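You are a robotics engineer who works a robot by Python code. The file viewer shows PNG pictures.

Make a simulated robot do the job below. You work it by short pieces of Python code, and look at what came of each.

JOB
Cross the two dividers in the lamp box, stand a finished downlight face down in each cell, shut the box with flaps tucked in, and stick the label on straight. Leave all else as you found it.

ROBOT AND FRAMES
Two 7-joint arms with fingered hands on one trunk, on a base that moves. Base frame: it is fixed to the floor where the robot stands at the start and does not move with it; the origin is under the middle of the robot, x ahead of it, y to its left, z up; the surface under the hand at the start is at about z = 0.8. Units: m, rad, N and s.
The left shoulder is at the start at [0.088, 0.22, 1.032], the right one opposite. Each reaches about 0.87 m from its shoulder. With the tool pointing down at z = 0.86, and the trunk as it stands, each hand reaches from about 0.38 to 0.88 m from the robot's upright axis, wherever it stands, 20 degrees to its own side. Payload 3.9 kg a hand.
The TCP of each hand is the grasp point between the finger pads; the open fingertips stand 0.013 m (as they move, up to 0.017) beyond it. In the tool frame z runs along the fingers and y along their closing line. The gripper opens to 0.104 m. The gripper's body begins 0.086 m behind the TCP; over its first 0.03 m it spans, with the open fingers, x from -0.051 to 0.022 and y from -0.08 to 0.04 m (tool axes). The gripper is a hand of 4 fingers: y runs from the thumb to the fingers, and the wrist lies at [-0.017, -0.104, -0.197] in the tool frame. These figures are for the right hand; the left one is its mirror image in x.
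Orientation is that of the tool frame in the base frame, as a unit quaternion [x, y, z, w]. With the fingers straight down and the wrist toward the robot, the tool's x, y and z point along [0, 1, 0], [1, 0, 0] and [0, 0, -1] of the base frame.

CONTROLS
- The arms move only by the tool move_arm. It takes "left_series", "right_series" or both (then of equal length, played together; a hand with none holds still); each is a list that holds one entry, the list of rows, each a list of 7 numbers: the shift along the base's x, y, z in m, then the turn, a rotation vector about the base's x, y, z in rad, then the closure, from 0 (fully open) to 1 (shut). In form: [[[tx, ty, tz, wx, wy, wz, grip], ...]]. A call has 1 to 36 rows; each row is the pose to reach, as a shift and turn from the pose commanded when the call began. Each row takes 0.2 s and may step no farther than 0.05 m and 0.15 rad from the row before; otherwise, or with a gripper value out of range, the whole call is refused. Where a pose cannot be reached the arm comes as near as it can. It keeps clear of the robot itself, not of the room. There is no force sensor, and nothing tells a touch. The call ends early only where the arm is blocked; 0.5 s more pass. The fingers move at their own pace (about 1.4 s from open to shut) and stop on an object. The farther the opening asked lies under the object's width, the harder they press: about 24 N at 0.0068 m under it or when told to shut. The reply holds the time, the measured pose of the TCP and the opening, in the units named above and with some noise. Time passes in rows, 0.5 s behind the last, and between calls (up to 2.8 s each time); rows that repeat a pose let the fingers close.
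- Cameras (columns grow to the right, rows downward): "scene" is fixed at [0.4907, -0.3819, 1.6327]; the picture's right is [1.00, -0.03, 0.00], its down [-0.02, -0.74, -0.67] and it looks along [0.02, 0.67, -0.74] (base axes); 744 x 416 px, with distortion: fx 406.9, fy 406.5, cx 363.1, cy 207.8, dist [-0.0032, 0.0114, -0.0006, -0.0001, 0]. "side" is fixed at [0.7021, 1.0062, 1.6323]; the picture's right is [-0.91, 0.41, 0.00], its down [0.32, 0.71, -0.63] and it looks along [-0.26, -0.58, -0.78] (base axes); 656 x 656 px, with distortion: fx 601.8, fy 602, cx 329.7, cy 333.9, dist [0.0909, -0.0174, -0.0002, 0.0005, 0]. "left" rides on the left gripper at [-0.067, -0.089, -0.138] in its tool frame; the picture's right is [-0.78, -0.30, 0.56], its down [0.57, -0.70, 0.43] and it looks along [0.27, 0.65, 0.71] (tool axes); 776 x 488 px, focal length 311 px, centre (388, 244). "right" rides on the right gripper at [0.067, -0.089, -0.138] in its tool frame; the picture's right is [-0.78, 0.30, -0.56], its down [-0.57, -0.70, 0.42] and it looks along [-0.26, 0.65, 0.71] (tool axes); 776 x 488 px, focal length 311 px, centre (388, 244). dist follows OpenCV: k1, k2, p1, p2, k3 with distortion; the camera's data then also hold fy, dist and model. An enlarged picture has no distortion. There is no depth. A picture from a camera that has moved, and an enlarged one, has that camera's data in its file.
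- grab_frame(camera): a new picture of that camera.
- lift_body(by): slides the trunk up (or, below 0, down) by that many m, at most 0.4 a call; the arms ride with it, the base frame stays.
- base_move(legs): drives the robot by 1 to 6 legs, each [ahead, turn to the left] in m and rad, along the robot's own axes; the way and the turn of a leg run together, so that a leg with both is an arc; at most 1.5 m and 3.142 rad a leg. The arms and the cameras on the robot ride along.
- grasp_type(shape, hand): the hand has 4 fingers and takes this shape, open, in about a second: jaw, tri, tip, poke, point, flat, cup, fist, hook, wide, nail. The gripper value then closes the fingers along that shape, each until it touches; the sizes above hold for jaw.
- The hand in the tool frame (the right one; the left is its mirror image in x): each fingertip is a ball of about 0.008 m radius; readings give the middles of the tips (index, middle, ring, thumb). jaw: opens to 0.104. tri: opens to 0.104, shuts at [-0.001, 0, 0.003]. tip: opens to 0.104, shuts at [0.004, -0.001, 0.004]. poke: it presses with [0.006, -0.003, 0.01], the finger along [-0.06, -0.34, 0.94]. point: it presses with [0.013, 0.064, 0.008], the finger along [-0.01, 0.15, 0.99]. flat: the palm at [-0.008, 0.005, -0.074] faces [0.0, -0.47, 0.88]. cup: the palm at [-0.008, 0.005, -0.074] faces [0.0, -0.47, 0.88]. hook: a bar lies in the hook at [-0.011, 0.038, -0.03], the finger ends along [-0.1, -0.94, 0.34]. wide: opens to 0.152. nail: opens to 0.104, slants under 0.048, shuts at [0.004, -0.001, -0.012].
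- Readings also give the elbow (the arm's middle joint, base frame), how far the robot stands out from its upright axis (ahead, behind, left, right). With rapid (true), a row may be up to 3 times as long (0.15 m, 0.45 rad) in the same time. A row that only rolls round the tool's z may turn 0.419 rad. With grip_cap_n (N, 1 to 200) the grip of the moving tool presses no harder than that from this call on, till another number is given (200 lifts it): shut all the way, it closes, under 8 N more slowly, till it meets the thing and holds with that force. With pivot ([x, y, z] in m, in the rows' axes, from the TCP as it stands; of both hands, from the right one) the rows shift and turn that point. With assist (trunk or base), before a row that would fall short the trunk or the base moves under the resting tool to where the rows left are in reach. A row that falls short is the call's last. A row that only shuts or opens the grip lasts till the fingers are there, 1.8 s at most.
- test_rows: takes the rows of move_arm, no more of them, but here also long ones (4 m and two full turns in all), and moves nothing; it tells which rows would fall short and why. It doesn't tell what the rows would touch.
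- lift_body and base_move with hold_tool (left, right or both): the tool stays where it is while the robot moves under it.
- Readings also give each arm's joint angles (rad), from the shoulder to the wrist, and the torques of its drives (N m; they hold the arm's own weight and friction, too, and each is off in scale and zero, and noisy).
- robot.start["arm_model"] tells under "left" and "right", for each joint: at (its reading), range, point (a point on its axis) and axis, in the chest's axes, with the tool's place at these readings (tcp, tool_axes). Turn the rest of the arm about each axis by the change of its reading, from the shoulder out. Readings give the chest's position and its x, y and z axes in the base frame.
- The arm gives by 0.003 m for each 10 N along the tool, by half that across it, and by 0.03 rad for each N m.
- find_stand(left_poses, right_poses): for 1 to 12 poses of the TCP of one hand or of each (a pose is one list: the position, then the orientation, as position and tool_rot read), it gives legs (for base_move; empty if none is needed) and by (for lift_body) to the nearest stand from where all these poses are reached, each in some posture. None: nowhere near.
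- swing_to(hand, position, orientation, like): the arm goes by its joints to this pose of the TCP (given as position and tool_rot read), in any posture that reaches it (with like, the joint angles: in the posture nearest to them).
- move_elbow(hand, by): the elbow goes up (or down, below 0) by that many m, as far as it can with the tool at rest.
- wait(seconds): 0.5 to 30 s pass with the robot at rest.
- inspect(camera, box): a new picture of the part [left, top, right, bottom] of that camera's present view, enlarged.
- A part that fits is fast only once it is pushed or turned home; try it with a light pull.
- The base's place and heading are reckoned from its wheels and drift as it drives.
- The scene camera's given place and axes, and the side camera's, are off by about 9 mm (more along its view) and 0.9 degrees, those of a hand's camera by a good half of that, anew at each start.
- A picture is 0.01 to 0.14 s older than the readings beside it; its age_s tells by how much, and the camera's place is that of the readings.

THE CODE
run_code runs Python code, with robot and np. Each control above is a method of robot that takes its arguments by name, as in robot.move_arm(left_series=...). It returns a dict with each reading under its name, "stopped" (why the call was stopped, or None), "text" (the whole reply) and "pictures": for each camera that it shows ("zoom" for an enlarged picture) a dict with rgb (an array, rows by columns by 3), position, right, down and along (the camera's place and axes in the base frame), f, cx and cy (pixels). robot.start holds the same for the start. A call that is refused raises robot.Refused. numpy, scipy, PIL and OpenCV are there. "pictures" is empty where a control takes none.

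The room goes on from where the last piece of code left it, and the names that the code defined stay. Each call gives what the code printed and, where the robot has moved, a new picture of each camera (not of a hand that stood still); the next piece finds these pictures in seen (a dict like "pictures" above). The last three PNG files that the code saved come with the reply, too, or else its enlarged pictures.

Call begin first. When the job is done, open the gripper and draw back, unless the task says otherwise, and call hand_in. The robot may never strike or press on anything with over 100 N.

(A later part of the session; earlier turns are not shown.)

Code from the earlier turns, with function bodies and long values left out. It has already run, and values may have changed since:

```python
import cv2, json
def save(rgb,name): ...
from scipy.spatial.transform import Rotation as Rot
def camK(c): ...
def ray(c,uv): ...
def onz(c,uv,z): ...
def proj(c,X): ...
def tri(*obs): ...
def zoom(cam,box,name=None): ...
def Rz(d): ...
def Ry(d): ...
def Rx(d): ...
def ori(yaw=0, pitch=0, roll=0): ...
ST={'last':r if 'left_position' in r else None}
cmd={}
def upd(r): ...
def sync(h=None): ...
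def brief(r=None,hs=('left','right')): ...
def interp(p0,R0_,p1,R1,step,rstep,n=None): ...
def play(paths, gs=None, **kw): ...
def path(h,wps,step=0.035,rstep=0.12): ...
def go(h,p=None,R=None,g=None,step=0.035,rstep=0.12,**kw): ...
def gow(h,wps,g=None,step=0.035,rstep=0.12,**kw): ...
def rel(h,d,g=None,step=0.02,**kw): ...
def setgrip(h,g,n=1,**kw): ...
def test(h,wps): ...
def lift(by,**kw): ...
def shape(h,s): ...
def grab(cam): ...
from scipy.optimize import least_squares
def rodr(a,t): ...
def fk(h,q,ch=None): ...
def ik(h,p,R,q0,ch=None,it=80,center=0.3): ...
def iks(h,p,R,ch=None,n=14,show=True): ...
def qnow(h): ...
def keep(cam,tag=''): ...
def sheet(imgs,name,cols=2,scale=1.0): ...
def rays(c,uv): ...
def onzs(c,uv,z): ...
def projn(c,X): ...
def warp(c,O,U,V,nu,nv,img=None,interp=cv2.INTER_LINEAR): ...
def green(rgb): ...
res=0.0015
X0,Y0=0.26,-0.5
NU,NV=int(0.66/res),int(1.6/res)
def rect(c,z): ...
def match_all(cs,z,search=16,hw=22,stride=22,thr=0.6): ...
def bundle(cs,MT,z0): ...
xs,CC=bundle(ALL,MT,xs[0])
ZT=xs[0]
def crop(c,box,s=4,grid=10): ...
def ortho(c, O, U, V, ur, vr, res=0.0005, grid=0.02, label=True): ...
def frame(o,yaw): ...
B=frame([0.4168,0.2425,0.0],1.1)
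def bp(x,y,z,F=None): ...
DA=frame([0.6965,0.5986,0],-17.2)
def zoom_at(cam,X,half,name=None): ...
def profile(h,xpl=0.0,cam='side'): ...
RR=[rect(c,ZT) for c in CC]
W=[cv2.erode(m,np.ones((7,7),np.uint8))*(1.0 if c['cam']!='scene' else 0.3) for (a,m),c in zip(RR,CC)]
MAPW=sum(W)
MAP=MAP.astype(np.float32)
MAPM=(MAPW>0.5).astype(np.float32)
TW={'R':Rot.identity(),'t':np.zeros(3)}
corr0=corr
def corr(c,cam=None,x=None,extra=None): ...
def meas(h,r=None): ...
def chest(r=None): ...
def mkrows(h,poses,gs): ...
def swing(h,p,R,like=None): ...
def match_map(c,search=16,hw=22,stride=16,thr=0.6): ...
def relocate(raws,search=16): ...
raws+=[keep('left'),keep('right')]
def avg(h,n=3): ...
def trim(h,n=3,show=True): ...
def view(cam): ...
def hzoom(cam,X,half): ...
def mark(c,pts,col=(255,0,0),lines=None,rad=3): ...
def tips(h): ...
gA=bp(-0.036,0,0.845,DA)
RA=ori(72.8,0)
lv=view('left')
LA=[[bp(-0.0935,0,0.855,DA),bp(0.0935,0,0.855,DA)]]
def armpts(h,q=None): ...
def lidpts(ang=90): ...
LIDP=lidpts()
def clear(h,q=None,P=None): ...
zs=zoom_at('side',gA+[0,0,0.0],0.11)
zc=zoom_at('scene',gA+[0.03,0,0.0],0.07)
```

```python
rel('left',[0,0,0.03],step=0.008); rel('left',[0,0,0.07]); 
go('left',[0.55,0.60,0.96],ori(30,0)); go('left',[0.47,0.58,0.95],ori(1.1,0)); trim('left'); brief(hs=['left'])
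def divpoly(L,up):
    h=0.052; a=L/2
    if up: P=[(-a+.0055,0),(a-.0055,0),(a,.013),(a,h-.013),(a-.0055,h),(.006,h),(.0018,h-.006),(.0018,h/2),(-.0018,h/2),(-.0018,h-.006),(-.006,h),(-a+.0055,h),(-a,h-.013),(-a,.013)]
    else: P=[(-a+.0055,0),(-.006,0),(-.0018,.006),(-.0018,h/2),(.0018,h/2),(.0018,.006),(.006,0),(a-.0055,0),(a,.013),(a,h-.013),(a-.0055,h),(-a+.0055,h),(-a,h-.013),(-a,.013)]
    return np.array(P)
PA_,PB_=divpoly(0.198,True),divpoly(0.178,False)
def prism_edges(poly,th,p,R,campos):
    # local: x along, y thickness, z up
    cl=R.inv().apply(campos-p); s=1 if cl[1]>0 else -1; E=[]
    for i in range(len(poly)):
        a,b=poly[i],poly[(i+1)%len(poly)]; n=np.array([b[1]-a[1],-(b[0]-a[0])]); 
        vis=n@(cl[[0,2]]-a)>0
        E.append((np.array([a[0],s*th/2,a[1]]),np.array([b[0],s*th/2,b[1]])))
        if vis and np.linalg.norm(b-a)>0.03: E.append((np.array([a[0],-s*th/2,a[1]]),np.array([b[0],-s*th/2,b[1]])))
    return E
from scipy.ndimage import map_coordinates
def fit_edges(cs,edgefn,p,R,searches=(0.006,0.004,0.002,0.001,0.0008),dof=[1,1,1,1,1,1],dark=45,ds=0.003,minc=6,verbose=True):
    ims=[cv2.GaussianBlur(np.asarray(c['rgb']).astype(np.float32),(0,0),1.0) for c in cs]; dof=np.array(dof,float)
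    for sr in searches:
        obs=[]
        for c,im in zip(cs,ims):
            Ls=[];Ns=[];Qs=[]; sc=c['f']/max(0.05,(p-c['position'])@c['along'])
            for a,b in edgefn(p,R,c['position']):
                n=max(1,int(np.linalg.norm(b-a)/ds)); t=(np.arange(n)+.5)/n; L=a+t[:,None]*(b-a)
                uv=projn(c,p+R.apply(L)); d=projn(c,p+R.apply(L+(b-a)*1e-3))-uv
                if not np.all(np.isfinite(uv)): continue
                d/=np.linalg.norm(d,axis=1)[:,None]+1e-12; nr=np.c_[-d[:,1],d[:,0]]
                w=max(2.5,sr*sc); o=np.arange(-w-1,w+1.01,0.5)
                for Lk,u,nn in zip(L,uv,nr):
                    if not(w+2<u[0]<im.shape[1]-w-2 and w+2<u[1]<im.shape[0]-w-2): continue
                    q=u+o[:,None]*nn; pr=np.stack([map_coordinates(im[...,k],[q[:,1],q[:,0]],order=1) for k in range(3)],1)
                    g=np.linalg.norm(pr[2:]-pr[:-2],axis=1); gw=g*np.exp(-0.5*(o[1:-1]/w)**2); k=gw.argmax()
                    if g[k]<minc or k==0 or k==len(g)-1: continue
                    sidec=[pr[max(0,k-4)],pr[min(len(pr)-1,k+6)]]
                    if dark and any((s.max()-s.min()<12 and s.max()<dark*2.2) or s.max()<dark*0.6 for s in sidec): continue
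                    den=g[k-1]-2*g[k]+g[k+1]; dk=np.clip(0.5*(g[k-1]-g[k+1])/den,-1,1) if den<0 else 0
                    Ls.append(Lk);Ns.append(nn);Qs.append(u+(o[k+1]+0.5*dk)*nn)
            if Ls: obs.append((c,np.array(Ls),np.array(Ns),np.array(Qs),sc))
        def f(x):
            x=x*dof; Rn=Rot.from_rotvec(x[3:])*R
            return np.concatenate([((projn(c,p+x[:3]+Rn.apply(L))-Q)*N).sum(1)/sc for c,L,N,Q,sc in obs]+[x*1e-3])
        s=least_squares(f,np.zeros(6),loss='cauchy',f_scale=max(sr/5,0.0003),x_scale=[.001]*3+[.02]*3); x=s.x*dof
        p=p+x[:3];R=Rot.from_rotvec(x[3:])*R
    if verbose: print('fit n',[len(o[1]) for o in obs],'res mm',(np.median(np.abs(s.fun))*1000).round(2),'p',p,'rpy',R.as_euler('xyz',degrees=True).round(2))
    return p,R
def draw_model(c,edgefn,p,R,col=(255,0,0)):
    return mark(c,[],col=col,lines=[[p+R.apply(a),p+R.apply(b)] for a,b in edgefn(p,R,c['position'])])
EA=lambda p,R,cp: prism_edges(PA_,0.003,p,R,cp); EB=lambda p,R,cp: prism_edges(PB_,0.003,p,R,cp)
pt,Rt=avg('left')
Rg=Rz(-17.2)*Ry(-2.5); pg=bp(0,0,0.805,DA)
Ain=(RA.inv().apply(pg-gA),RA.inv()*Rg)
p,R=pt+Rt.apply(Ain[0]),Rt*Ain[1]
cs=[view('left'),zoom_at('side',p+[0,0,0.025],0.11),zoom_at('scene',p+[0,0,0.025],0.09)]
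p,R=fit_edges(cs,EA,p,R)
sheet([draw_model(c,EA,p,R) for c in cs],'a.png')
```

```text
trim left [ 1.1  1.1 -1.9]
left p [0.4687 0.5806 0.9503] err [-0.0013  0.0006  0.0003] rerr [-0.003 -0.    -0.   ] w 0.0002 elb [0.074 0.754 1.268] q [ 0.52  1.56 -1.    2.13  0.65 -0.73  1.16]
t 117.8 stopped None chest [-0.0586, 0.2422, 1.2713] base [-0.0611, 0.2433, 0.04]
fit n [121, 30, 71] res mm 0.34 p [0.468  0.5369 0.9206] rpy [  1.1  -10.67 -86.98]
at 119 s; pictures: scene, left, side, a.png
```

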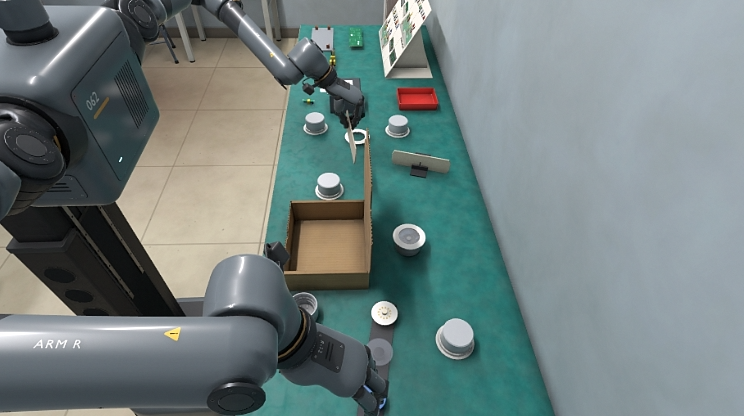

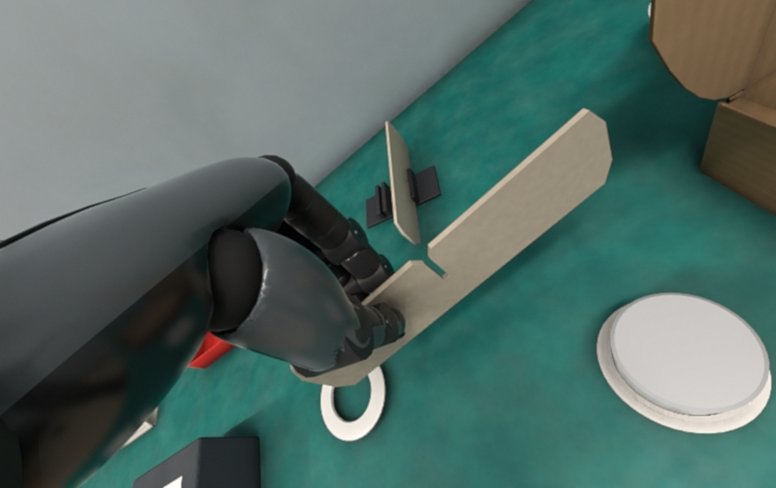

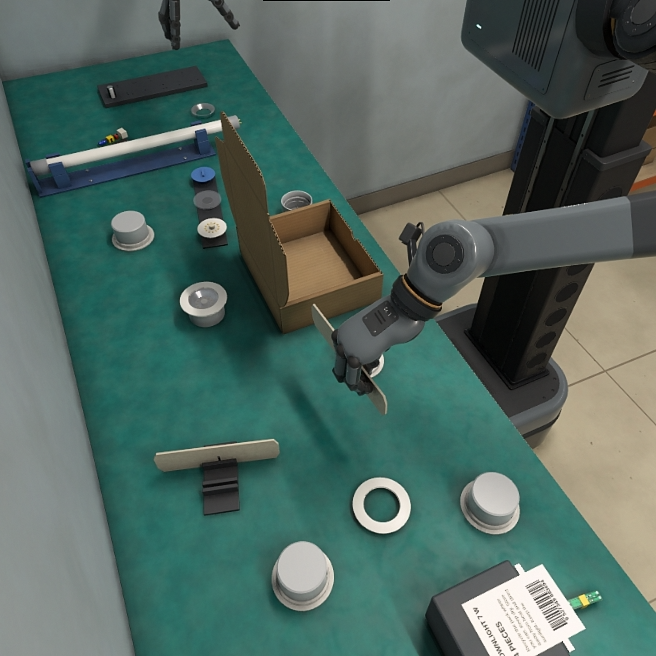

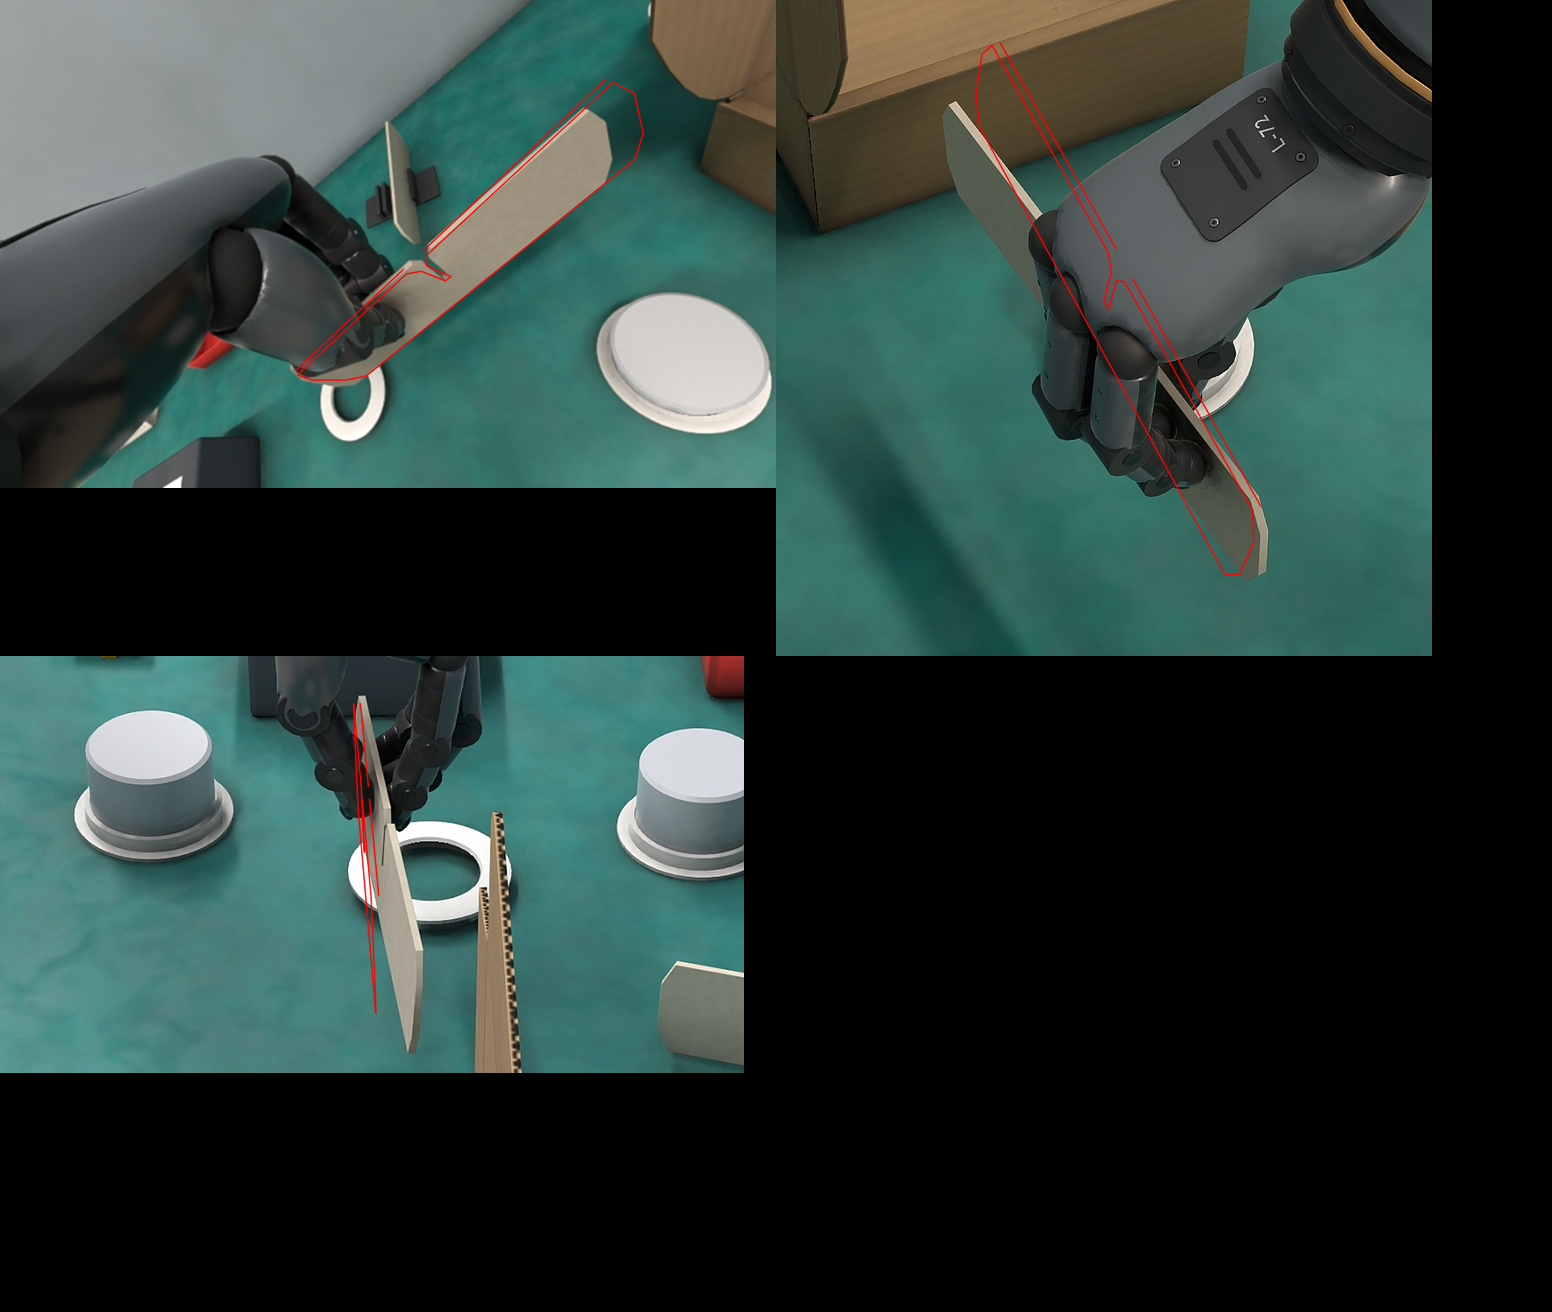

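```python
def fit_pts(obs,p,R):
    def f(x):
        Rn=Rot.from_rotvec(x[3:])*R
        return np.concatenate([(projn(c,p+x[:3]+Rn.apply(L))-np.array(uv))*((p-c['position'])@c['along'])/c['f'] for c,L,uv in obs])
    s=least_squares(f,np.zeros(6),x_scale=[.001]*3+[.02]*3); print('pts res',(s.fun*1000).round(1))
    return p+s.x[:3],Rot.from_rotvec(s.x[3:])*R
p,R=fit_pts([(cs[0],[.0935,0,.052],(586,109)),(cs[0],[.0935,0,0],(606,182)),(cs[0],[0,0,.026],(445,276)),(cs[1],[.0935,0,.052],(177,102)),(cs[1],[-.0935,0,.052],(476,492)),(cs[1],[-.099,0,.013],(488,573)),(cs[2],[.0935,0,.052],(418,291)),(cs[2],[.0935,0,0],(412,396)),(cs[2],[-.0935,0,.052],(361,40))],p,R)
print(p,R.as_euler('xyz',degrees=True))
p,R=fit_edges(cs,EA,p,R,searches=(0.0015,0.001,0.0008))
sheet([draw_model(c,EA,p,R) for c in cs],'a.png')
print(ST['last']['left_fingertips'])
```

```text
pts res [ 0.5 -0.4 -1.3 -0.3  0.4 -0.3 -1.4 -0.2  0.6  1.9 -1.  -0.6 -0.2  0.8 -1.7  0.  -1.1 -1. ]
[0.4717 0.5429 0.9104] [ -4.2825  -1.5329 -82.1459]
fit n [181, 92, 165] res mm 0.25 p [0.4721 0.5432 0.9108] rpy [ -3.69  -1.57 -82.3 ]
[[-0.0073, 0.0054, 0.0037], [0.0111, 0.0056, 0.0024], [0.0302, 0.0034, -0.0006], [0.0005, -0.008, 0.0037]]
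at 119 s; pictures: a.png
```

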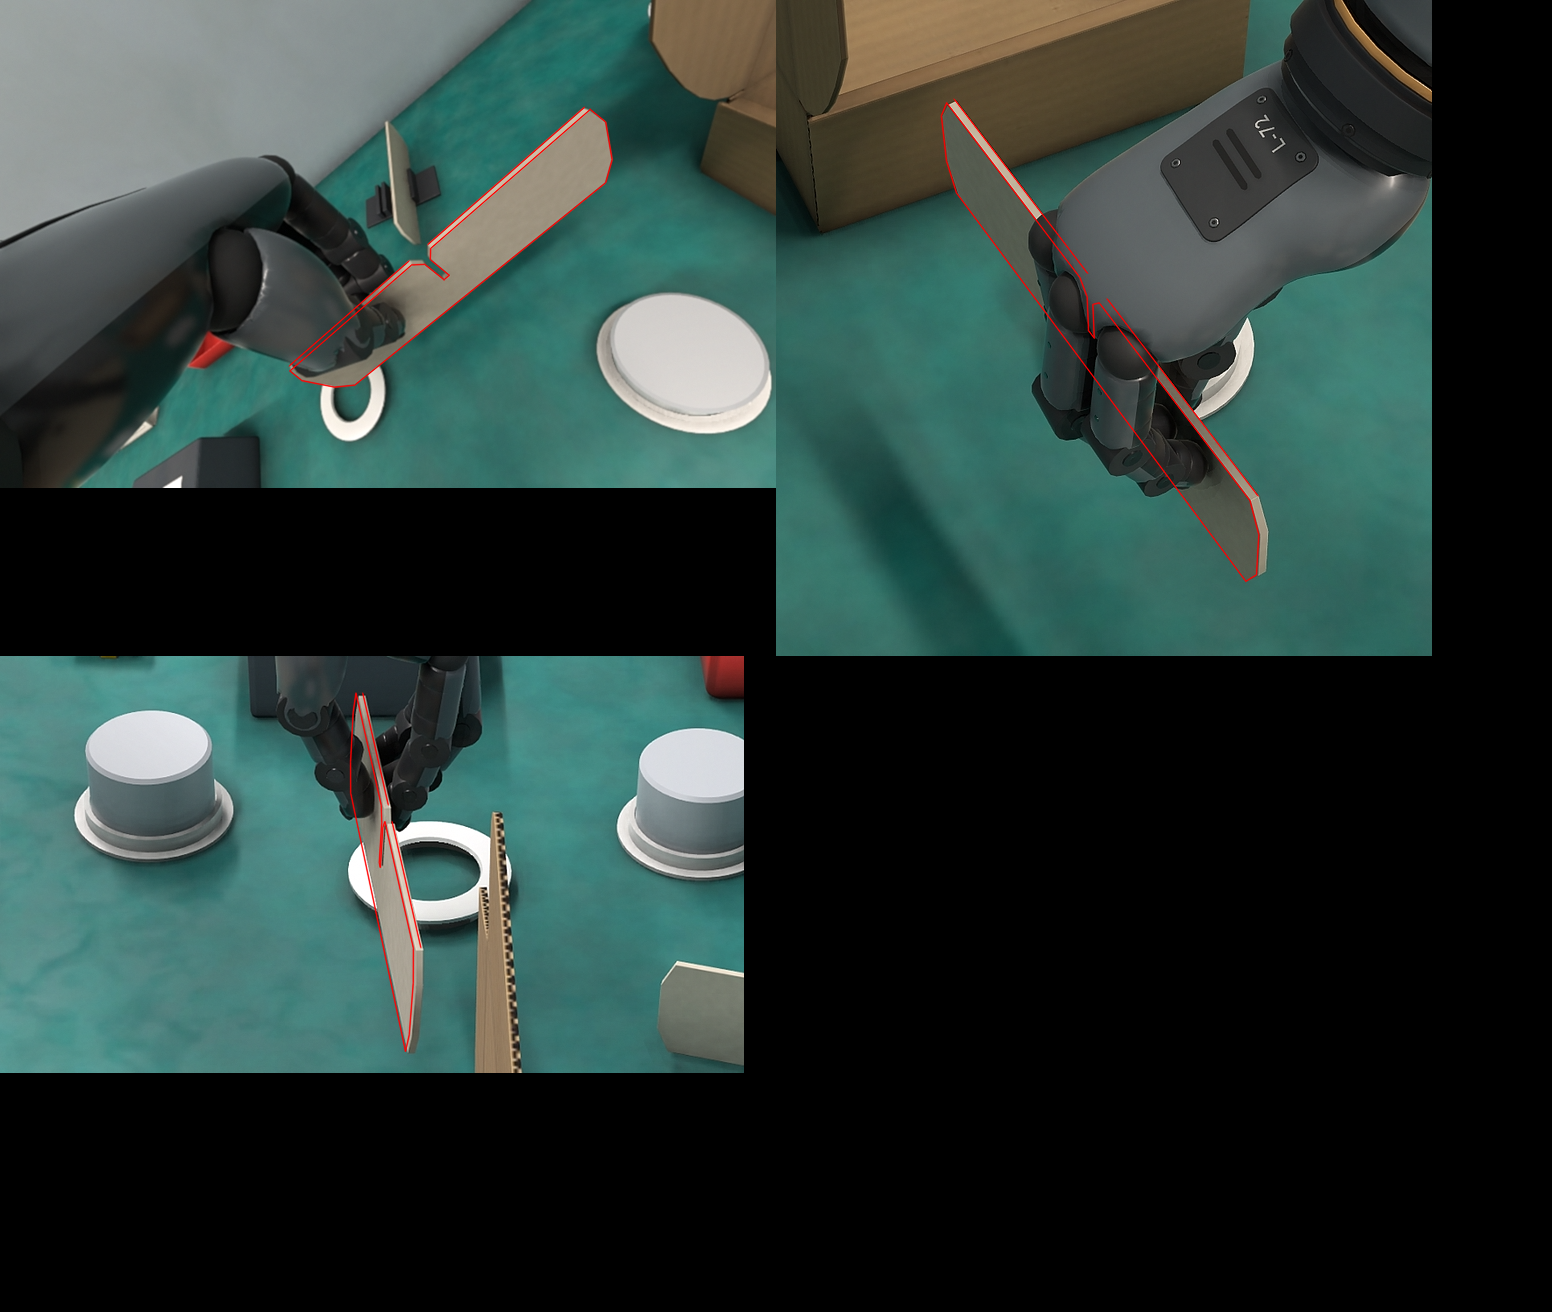

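```python
INH={}
def set_inhand(h,p,R,tool=None):
    pt,Rt=tool or meas(h); INH[h]=(Rt.inv().apply(p-pt),Rt.inv()*R)
def obj_pose(h,tool=None):
    pt,Rt=tool or meas(h); return pt+Rt.apply(INH[h][0]),Rt*INH[h][1]
def tool_for(h,p,R):
    Rt=R*INH[h][1].inv(); return np.array(p)-Rt.apply(INH[h][0]),Rt
set_inhand('left',p,R,(pt,Rt))
RAb=Rz(B['yaw']-90)
go('left',*tool_for('left',bp(-0.005,0.22,0.93),RAb),grip_cap_n=5)
go('left',*tool_for('left',bp(0.0015,0,0.93),RAb)); go('left',*tool_for('left',bp(0.0015,0,0.885),RAb)); trim('left'); brief(hs=['left'])
def measure_div(h,E,searches=(0.003,0.002,0.001,0.0008),cams=('hand','side','scene'),name='a.png',extra=[]):
    tool=avg(h,2); p,R=obj_pose(h,tool); cs=[]
    if 'hand' in cams: cs.append(view(h))
    if 'side' in cams: cs.append(zoom_at('side',p+[0,0,0.025],0.11))
    if 'scene' in cams: cs.append(zoom_at('scene',p+[0,0,0.025],0.10))
    cs+=extra
    p,R=fit_edges(cs,E,p,R,searches=searches); sheet([draw_model(c,E,p,R) for c in cs],name)
    print('in box frame',tobox(p).round(4)); return p,R,tool,cs
def tobox(p): 
    d=np.array(p)-B['o']; return np.stack([d@B['ex'],d@B['ey'],d[...,2]],-1)
p,R,tool,cs=measure_div('left',EA); print(ST['last']['left_fingertips'])
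```

```text
trim left [-1.8  0.1  0.9]
left p [0.4162 0.2789 0.9257] err [-0.0005 -0.0002  0.    ] rerr [-0.001  0.006  0.004] w 0.0002 elb [0.191 0.639 1.116] q [ 0.71  0.77 -1.3   2.16  0.16 -1.42  1.43]
t 125.6 stopped None chest [-0.0586, 0.242, 1.2712] base [-0.0612, 0.2433, 0.04]
fit n [40, 60, 66] res mm 0.54 p [0.4174 0.2418 0.8846] rpy [ -1.57  -3.21 -89.07]
in box frame [ 0.0006 -0.0007  0.8846]
[[-0.0078, 0.0062, 0.0042], [0.0109, 0.0065, 0.0023], [0.0299, 0.0068, 0.0009], [0.0004, -0.0092, 0.0033]]
at 127 s; pictures: scene, left, side, a.png
```

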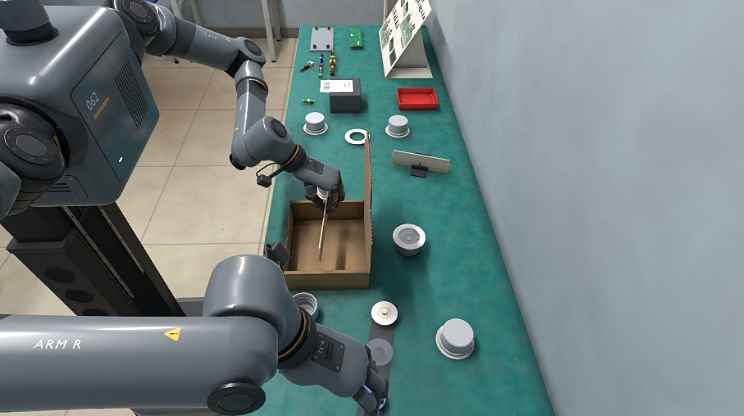

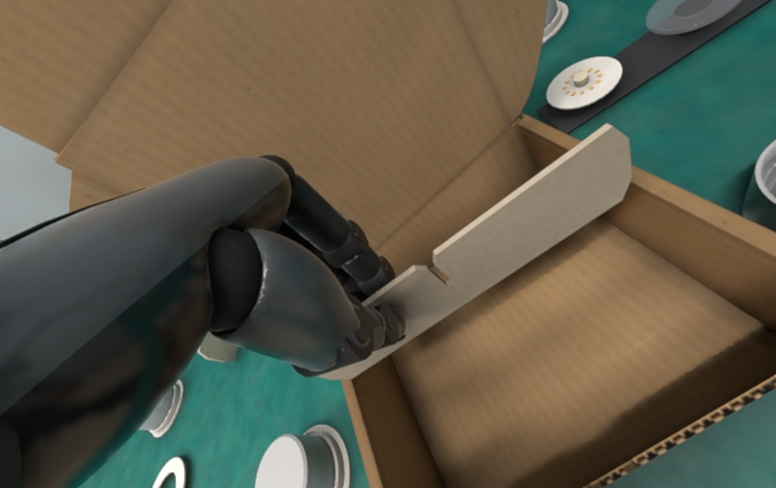

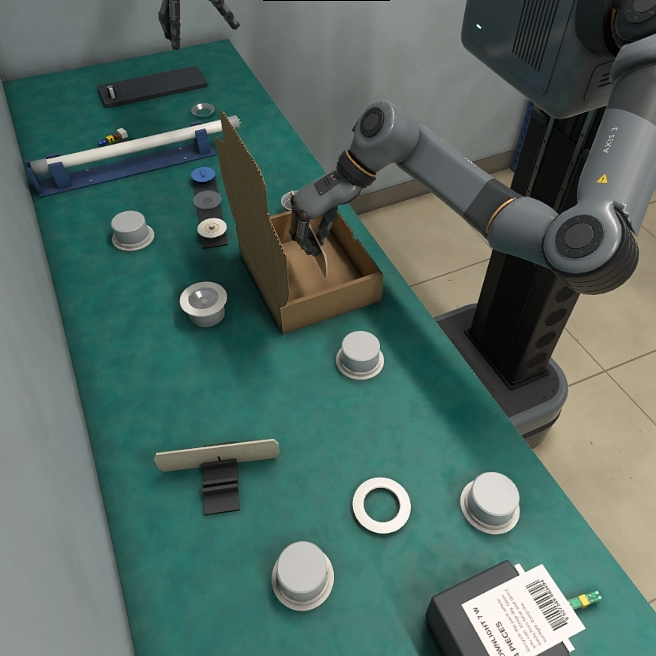

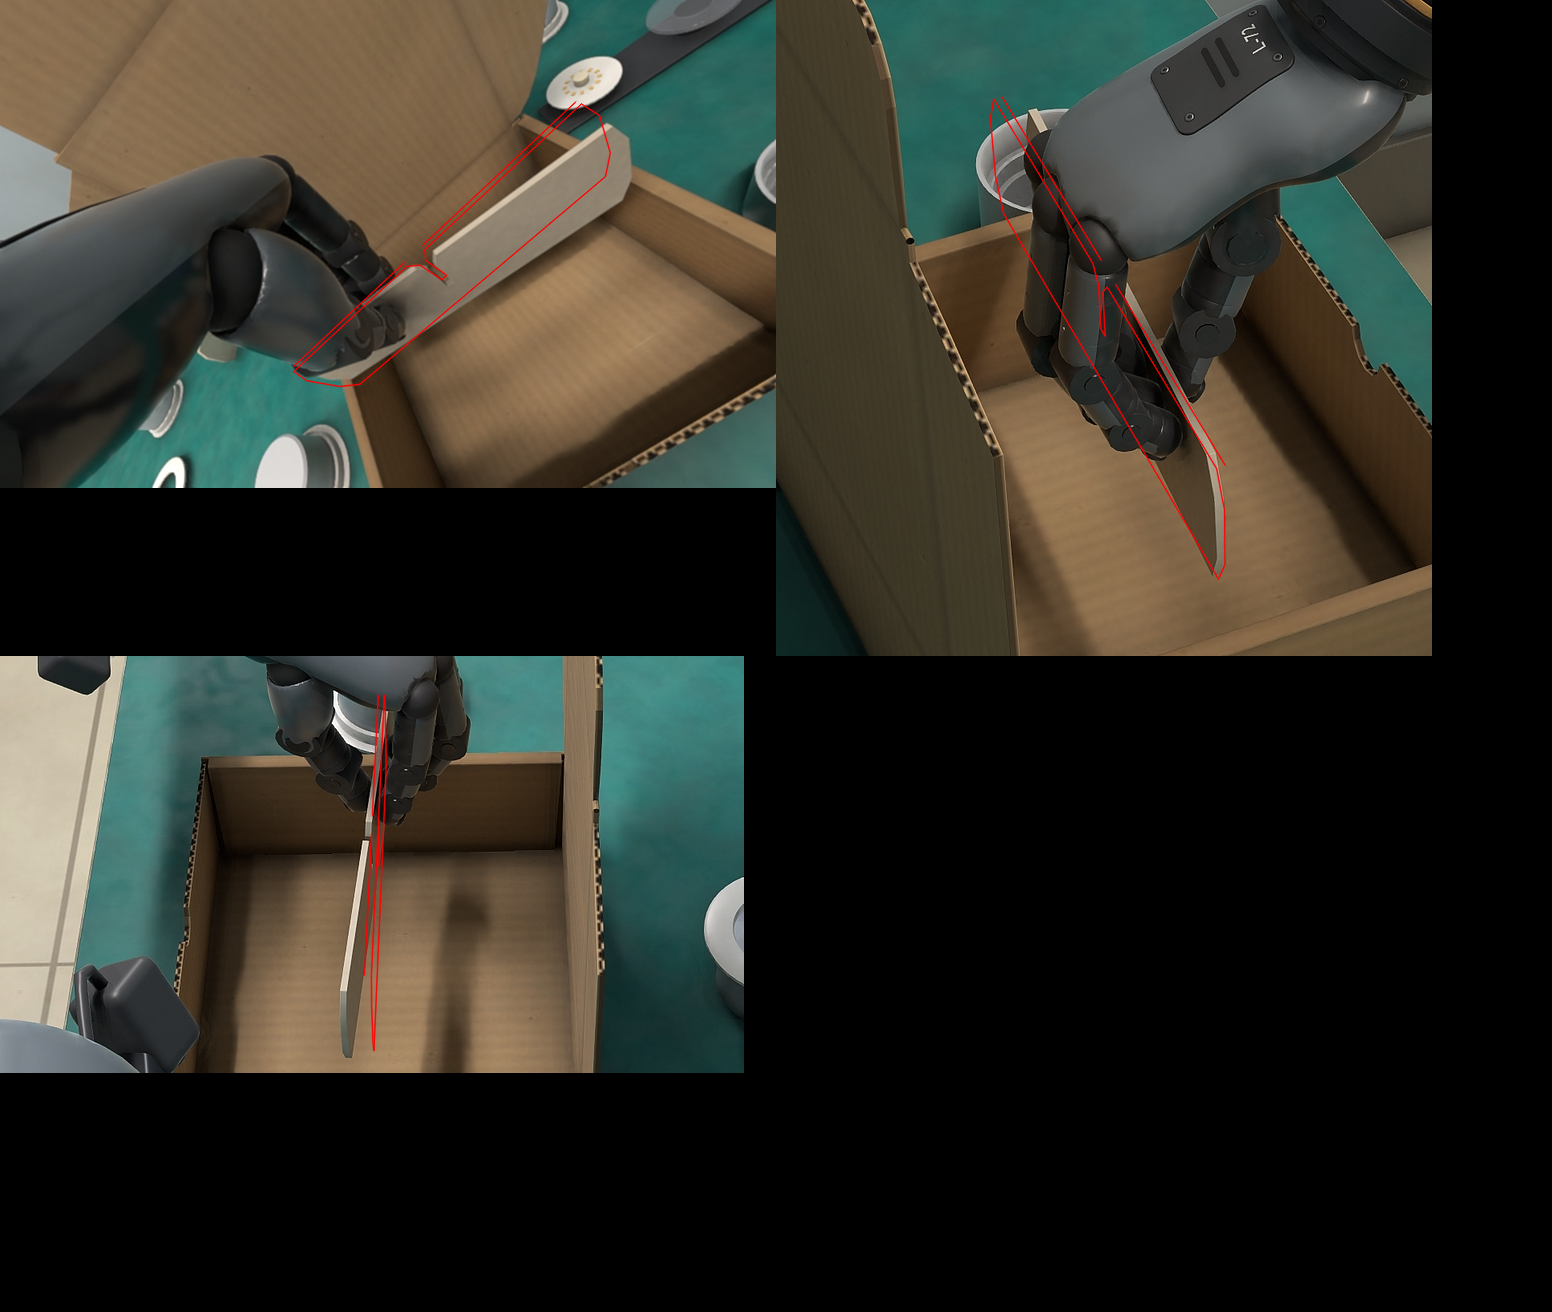

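```python
p,R=fit_pts([(cs[0],[.0935,0,.052],(608,125)),(cs[0],[.0935,0,0],(624,198)),(cs[0],[0,0,.026],(447,283)),(cs[1],[.0935,0,.052],(257,110)),(cs[1],[-.0935,0,.052],(437,450)),(cs[1],[-.099,0,.013],(438,573)),(cs[2],[.0935,0,.052],(344,335)),(cs[2],[.0935,0,0],(348,401))],p,R)
p,R=fit_edges(cs,EA,p,R,searches=(0.0015,0.001,0.0008)); set_inhand('left',p,R,tool)
go('left',*tool_for('left',bp(0.0015,0,0.885),RAb)); 
go('left',*tool_for('left',bp(0.0015,0,0.845),RAb),step=0.015); trim('left')
p,R,tool,cs=measure_div('left',EA,searches=(0.002,0.001,0.0008))
```

```text
pts res [ 0.3  0.5 -2.5  0.1  0.9 -0.2 -0.9 -0.8 -1.4  3.4  1.1 -3.9 -1.5 -0.4 -0.5  0.8]
fit n [174, 9, 146] res mm 0.09 p [0.414  0.243  0.8819] rpy [ -1.06   0.98 -93.69]
trim left [0.5 0.3 0.3]
fit n [173, 90, 169] res mm 0.2 p [0.4166 0.2434 0.8481] rpy [ -1.17  -0.09 -89.01]
in box frame [-0.0002  0.0009  0.8481]
at 131 s; pictures: scene, left, side, a.png
```

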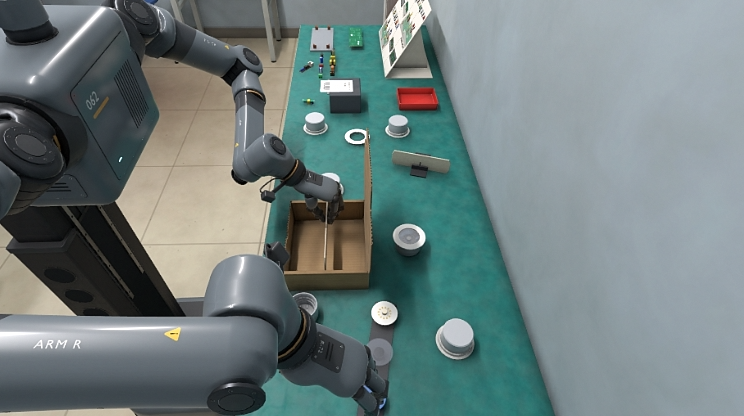

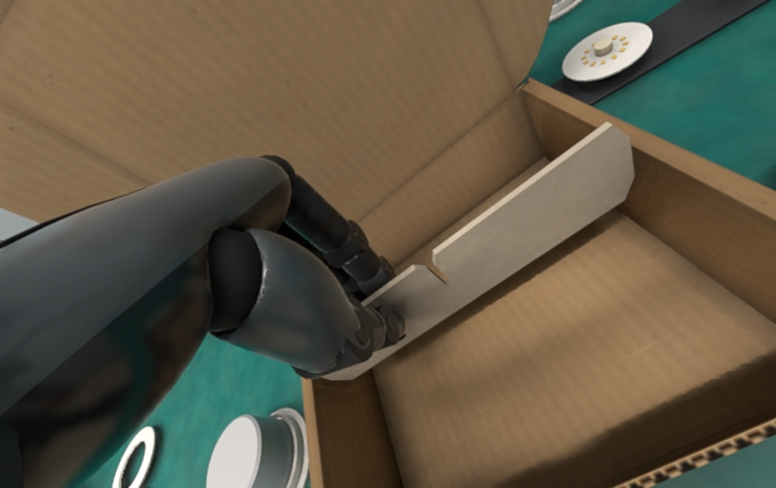

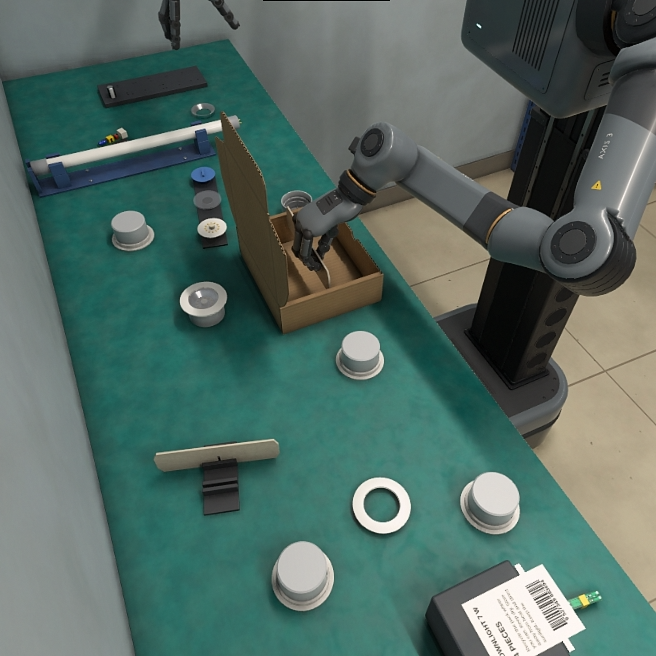

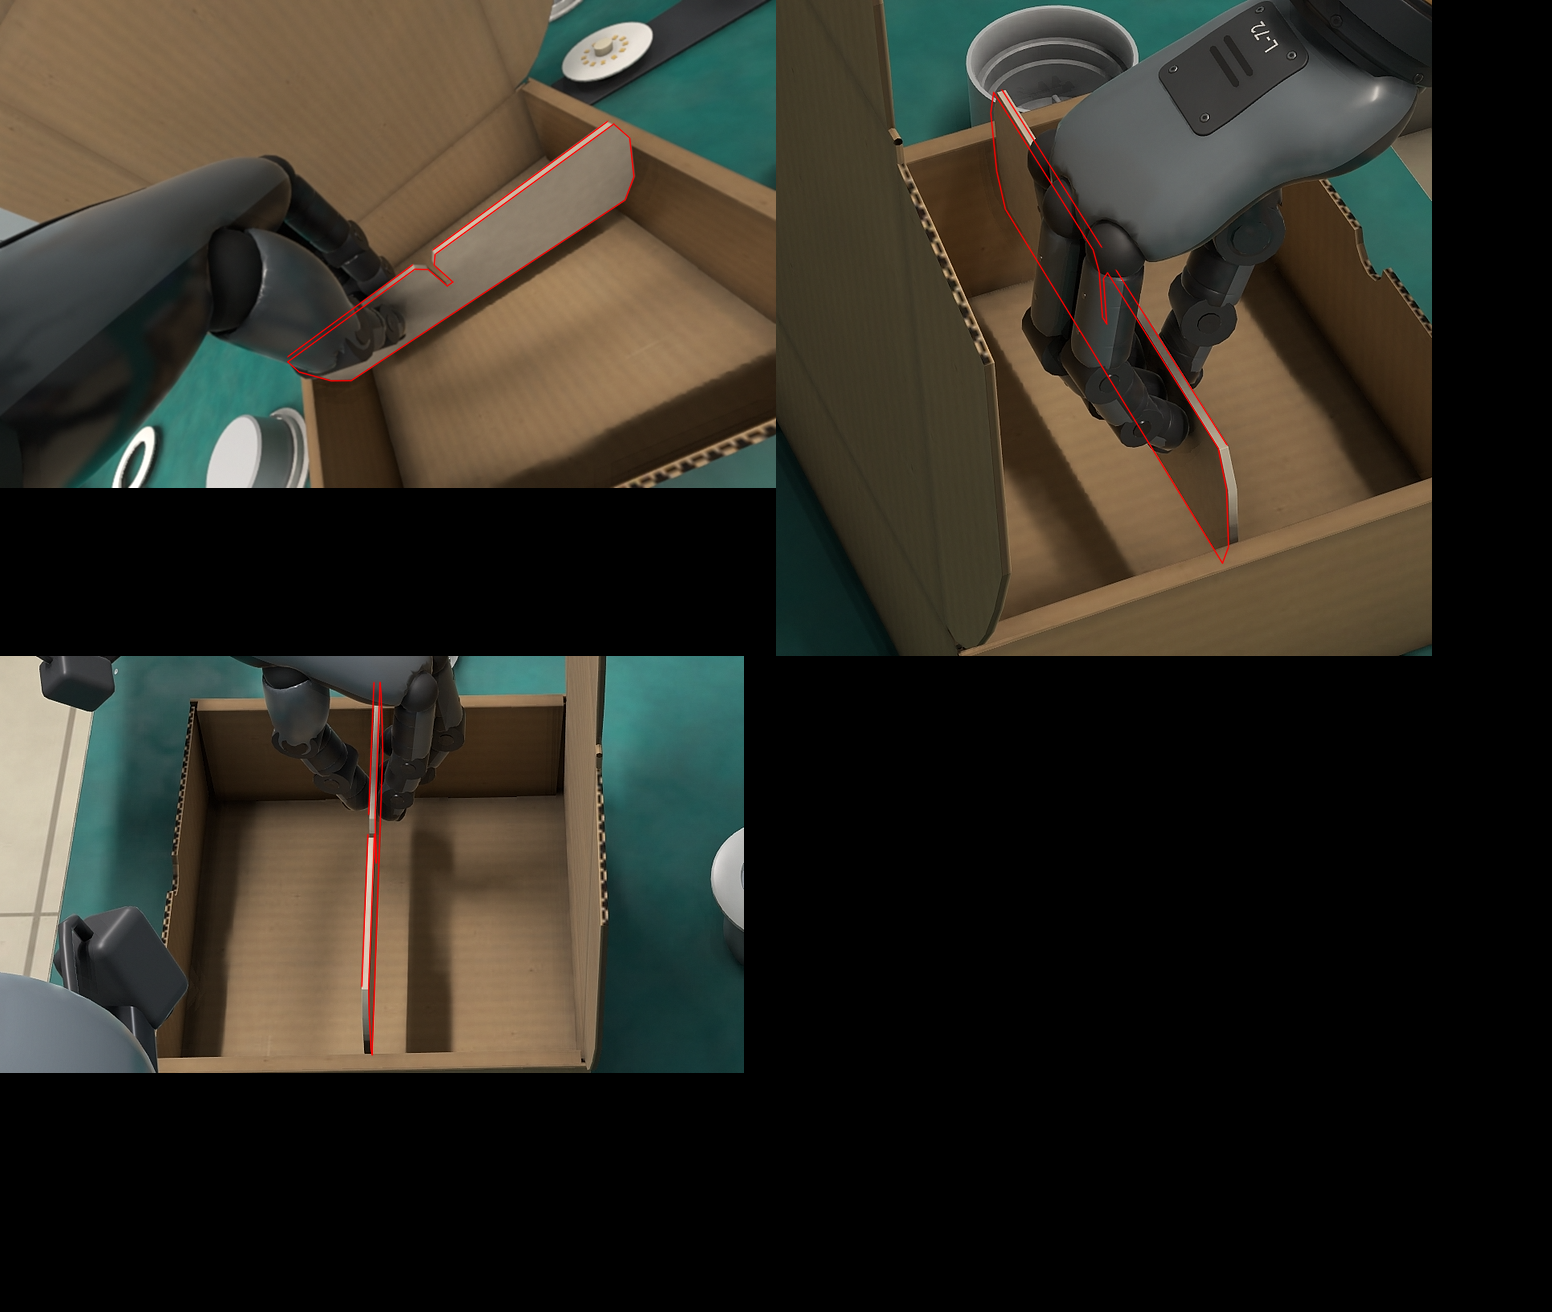

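```python
set_inhand('left',p,R,tool)
go('left',*tool_for('left',bp(0.0025,0,0.807),RAb),step=0.01); trim('left')
p,R,tool,cs=measure_div('left',EA,searches=(0.002,0.001,0.0008))
print(fit_edges(cs[:1],EA,p,R,searches=(0.001,0.0008)) and '')
```

```text
trim left [ 0.4 -0.8  0.5]
fit n [156, 66, 140] res mm 0.24 p [0.4194 0.2438 0.8064] rpy [  0.11   0.12 -89.42]
in box frame [0.0026 0.0013 0.8064]
fit n [154] res mm 0.09 p [0.4197 0.2437 0.8064] rpy [  0.74  -0.2  -89.53]
at 136 s; pictures: scene, left, side, a.png
```

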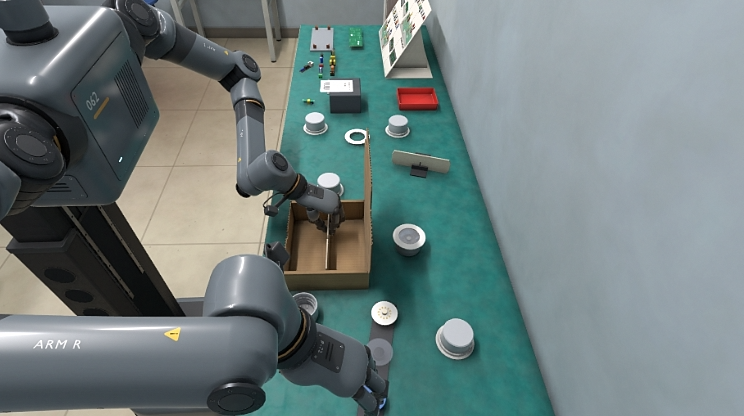

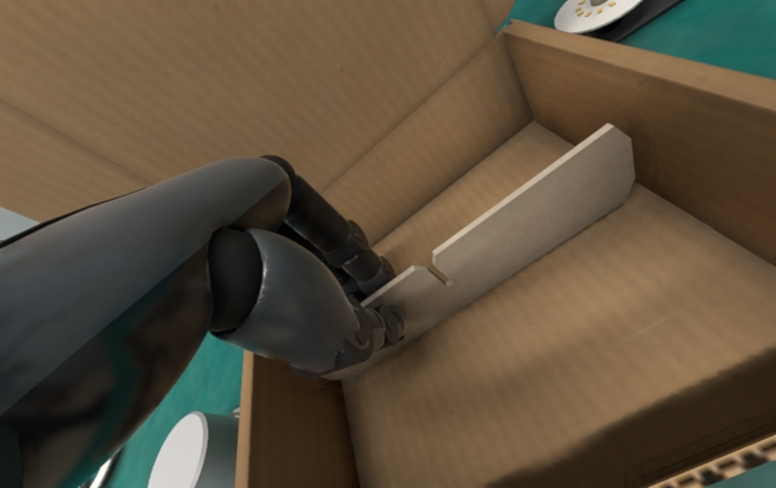

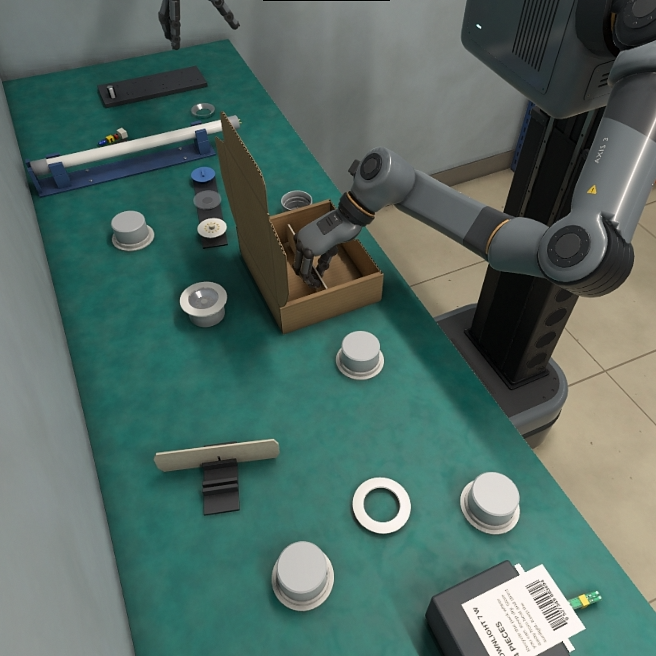

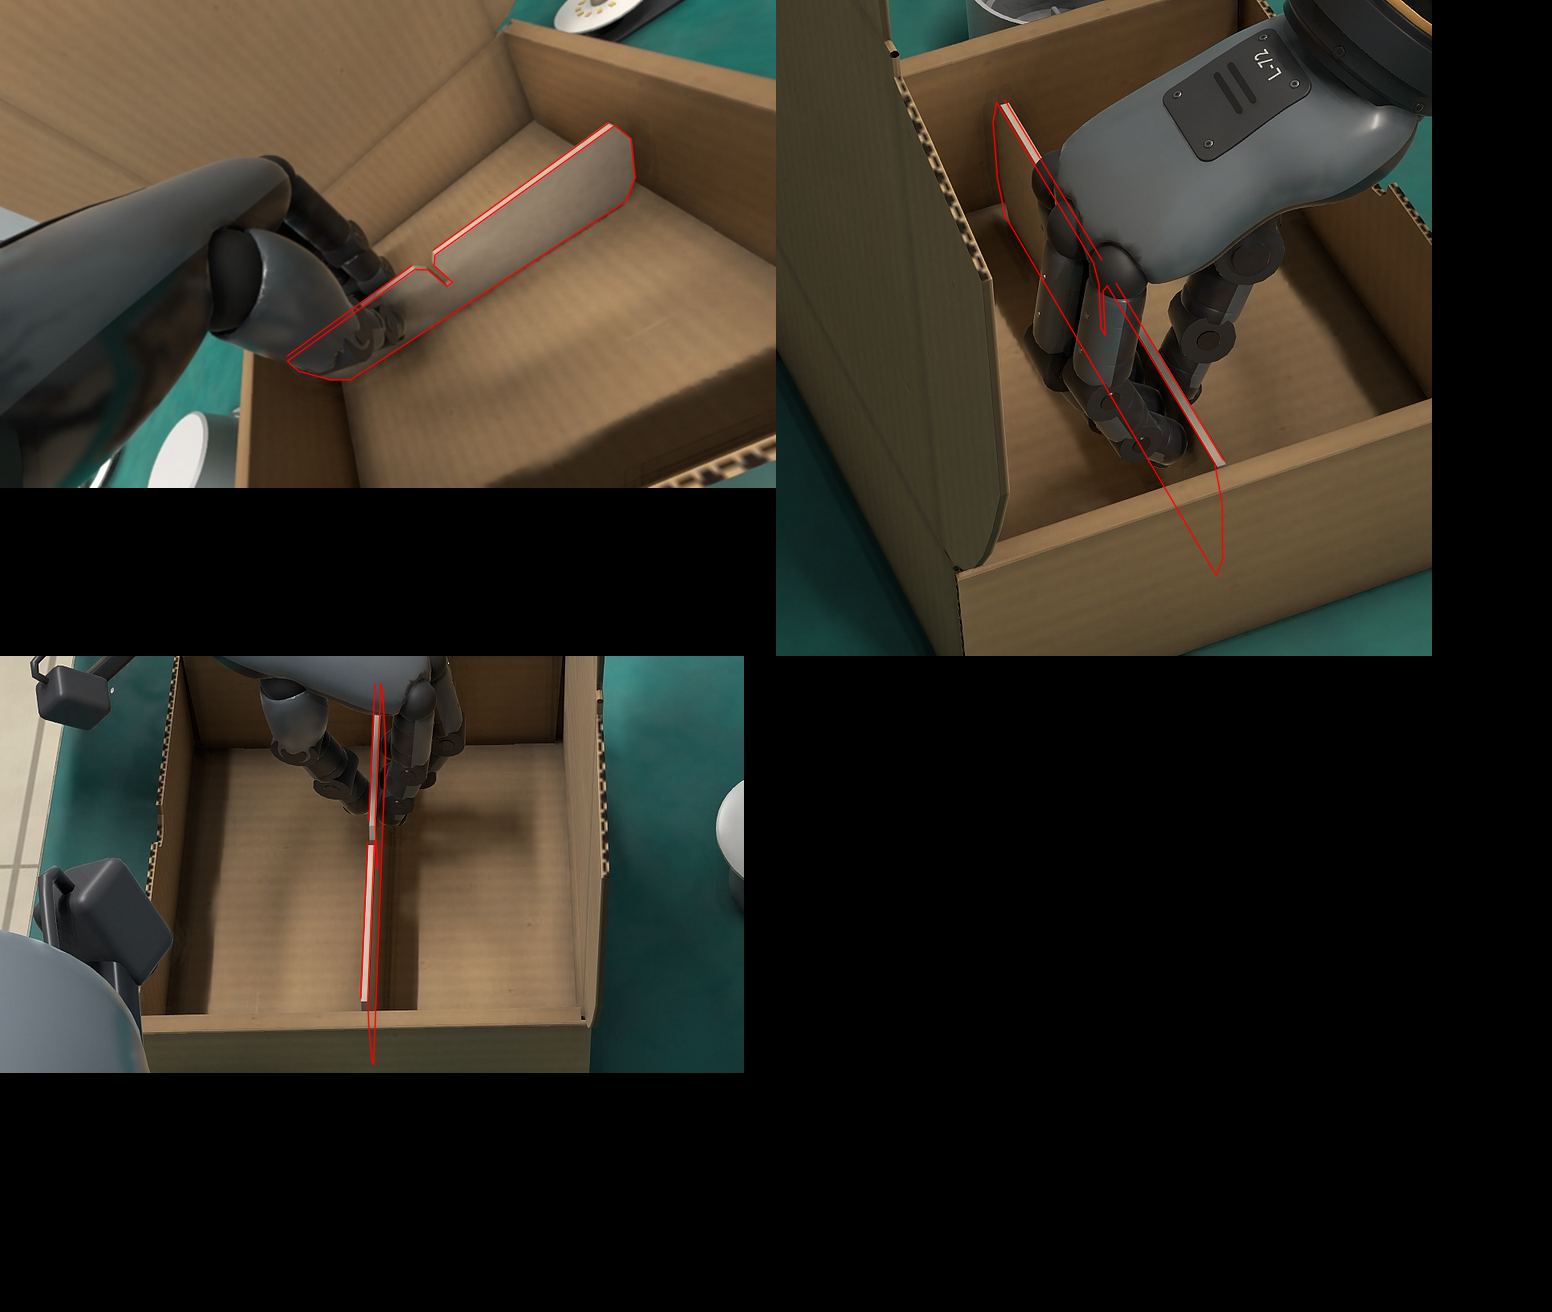

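```python
go('left',cmd['left'][0]+[0,-0.001,0],Rz(0.4)*cmd['left'][1])
rel('left',[0,0,-0.0052],step=0.0018)
p,R,tool,cs=measure_div('left',EA,searches=(0.002,0.001,0.0008)); set_inhand('left',p,R,tool)
setgrip('left',1.0,n=3,grip_cap_n=2)
play({'left':[cmd['left']]*4},{'left':[0.98,0.96,0.94,0.92]}); upd(robot.wait(seconds=1)); print(ST['last']['left_width'],ST['last']['left_fingertips'])
p,R,tool,cs=measure_div('left',EA,searches=(0.003,0.002,0.001,0.0008))
```

```text
fit n [117, 58, 139] res mm 0.14 p [0.4204 0.2431 0.8037] rpy [  0.81   0.05 -88.15]
in box frame [0.0036 0.0005 0.8037]
0.0086 [[-0.0085, 0.0117, 0.0047], [0.0115, 0.0125, 0.0042], [0.0296, 0.0117, 0.0011], [0.0002, -0.0123, 0.0028]]
fit n [149, 36, 153] res mm 0.11 p [0.4229 0.2419 0.8013] rpy [  7.68  -0.2  -88.21]
in box frame [ 0.0061 -0.0007  0.8013]
at 143 s; pictures: scene, left, side, a.png
```

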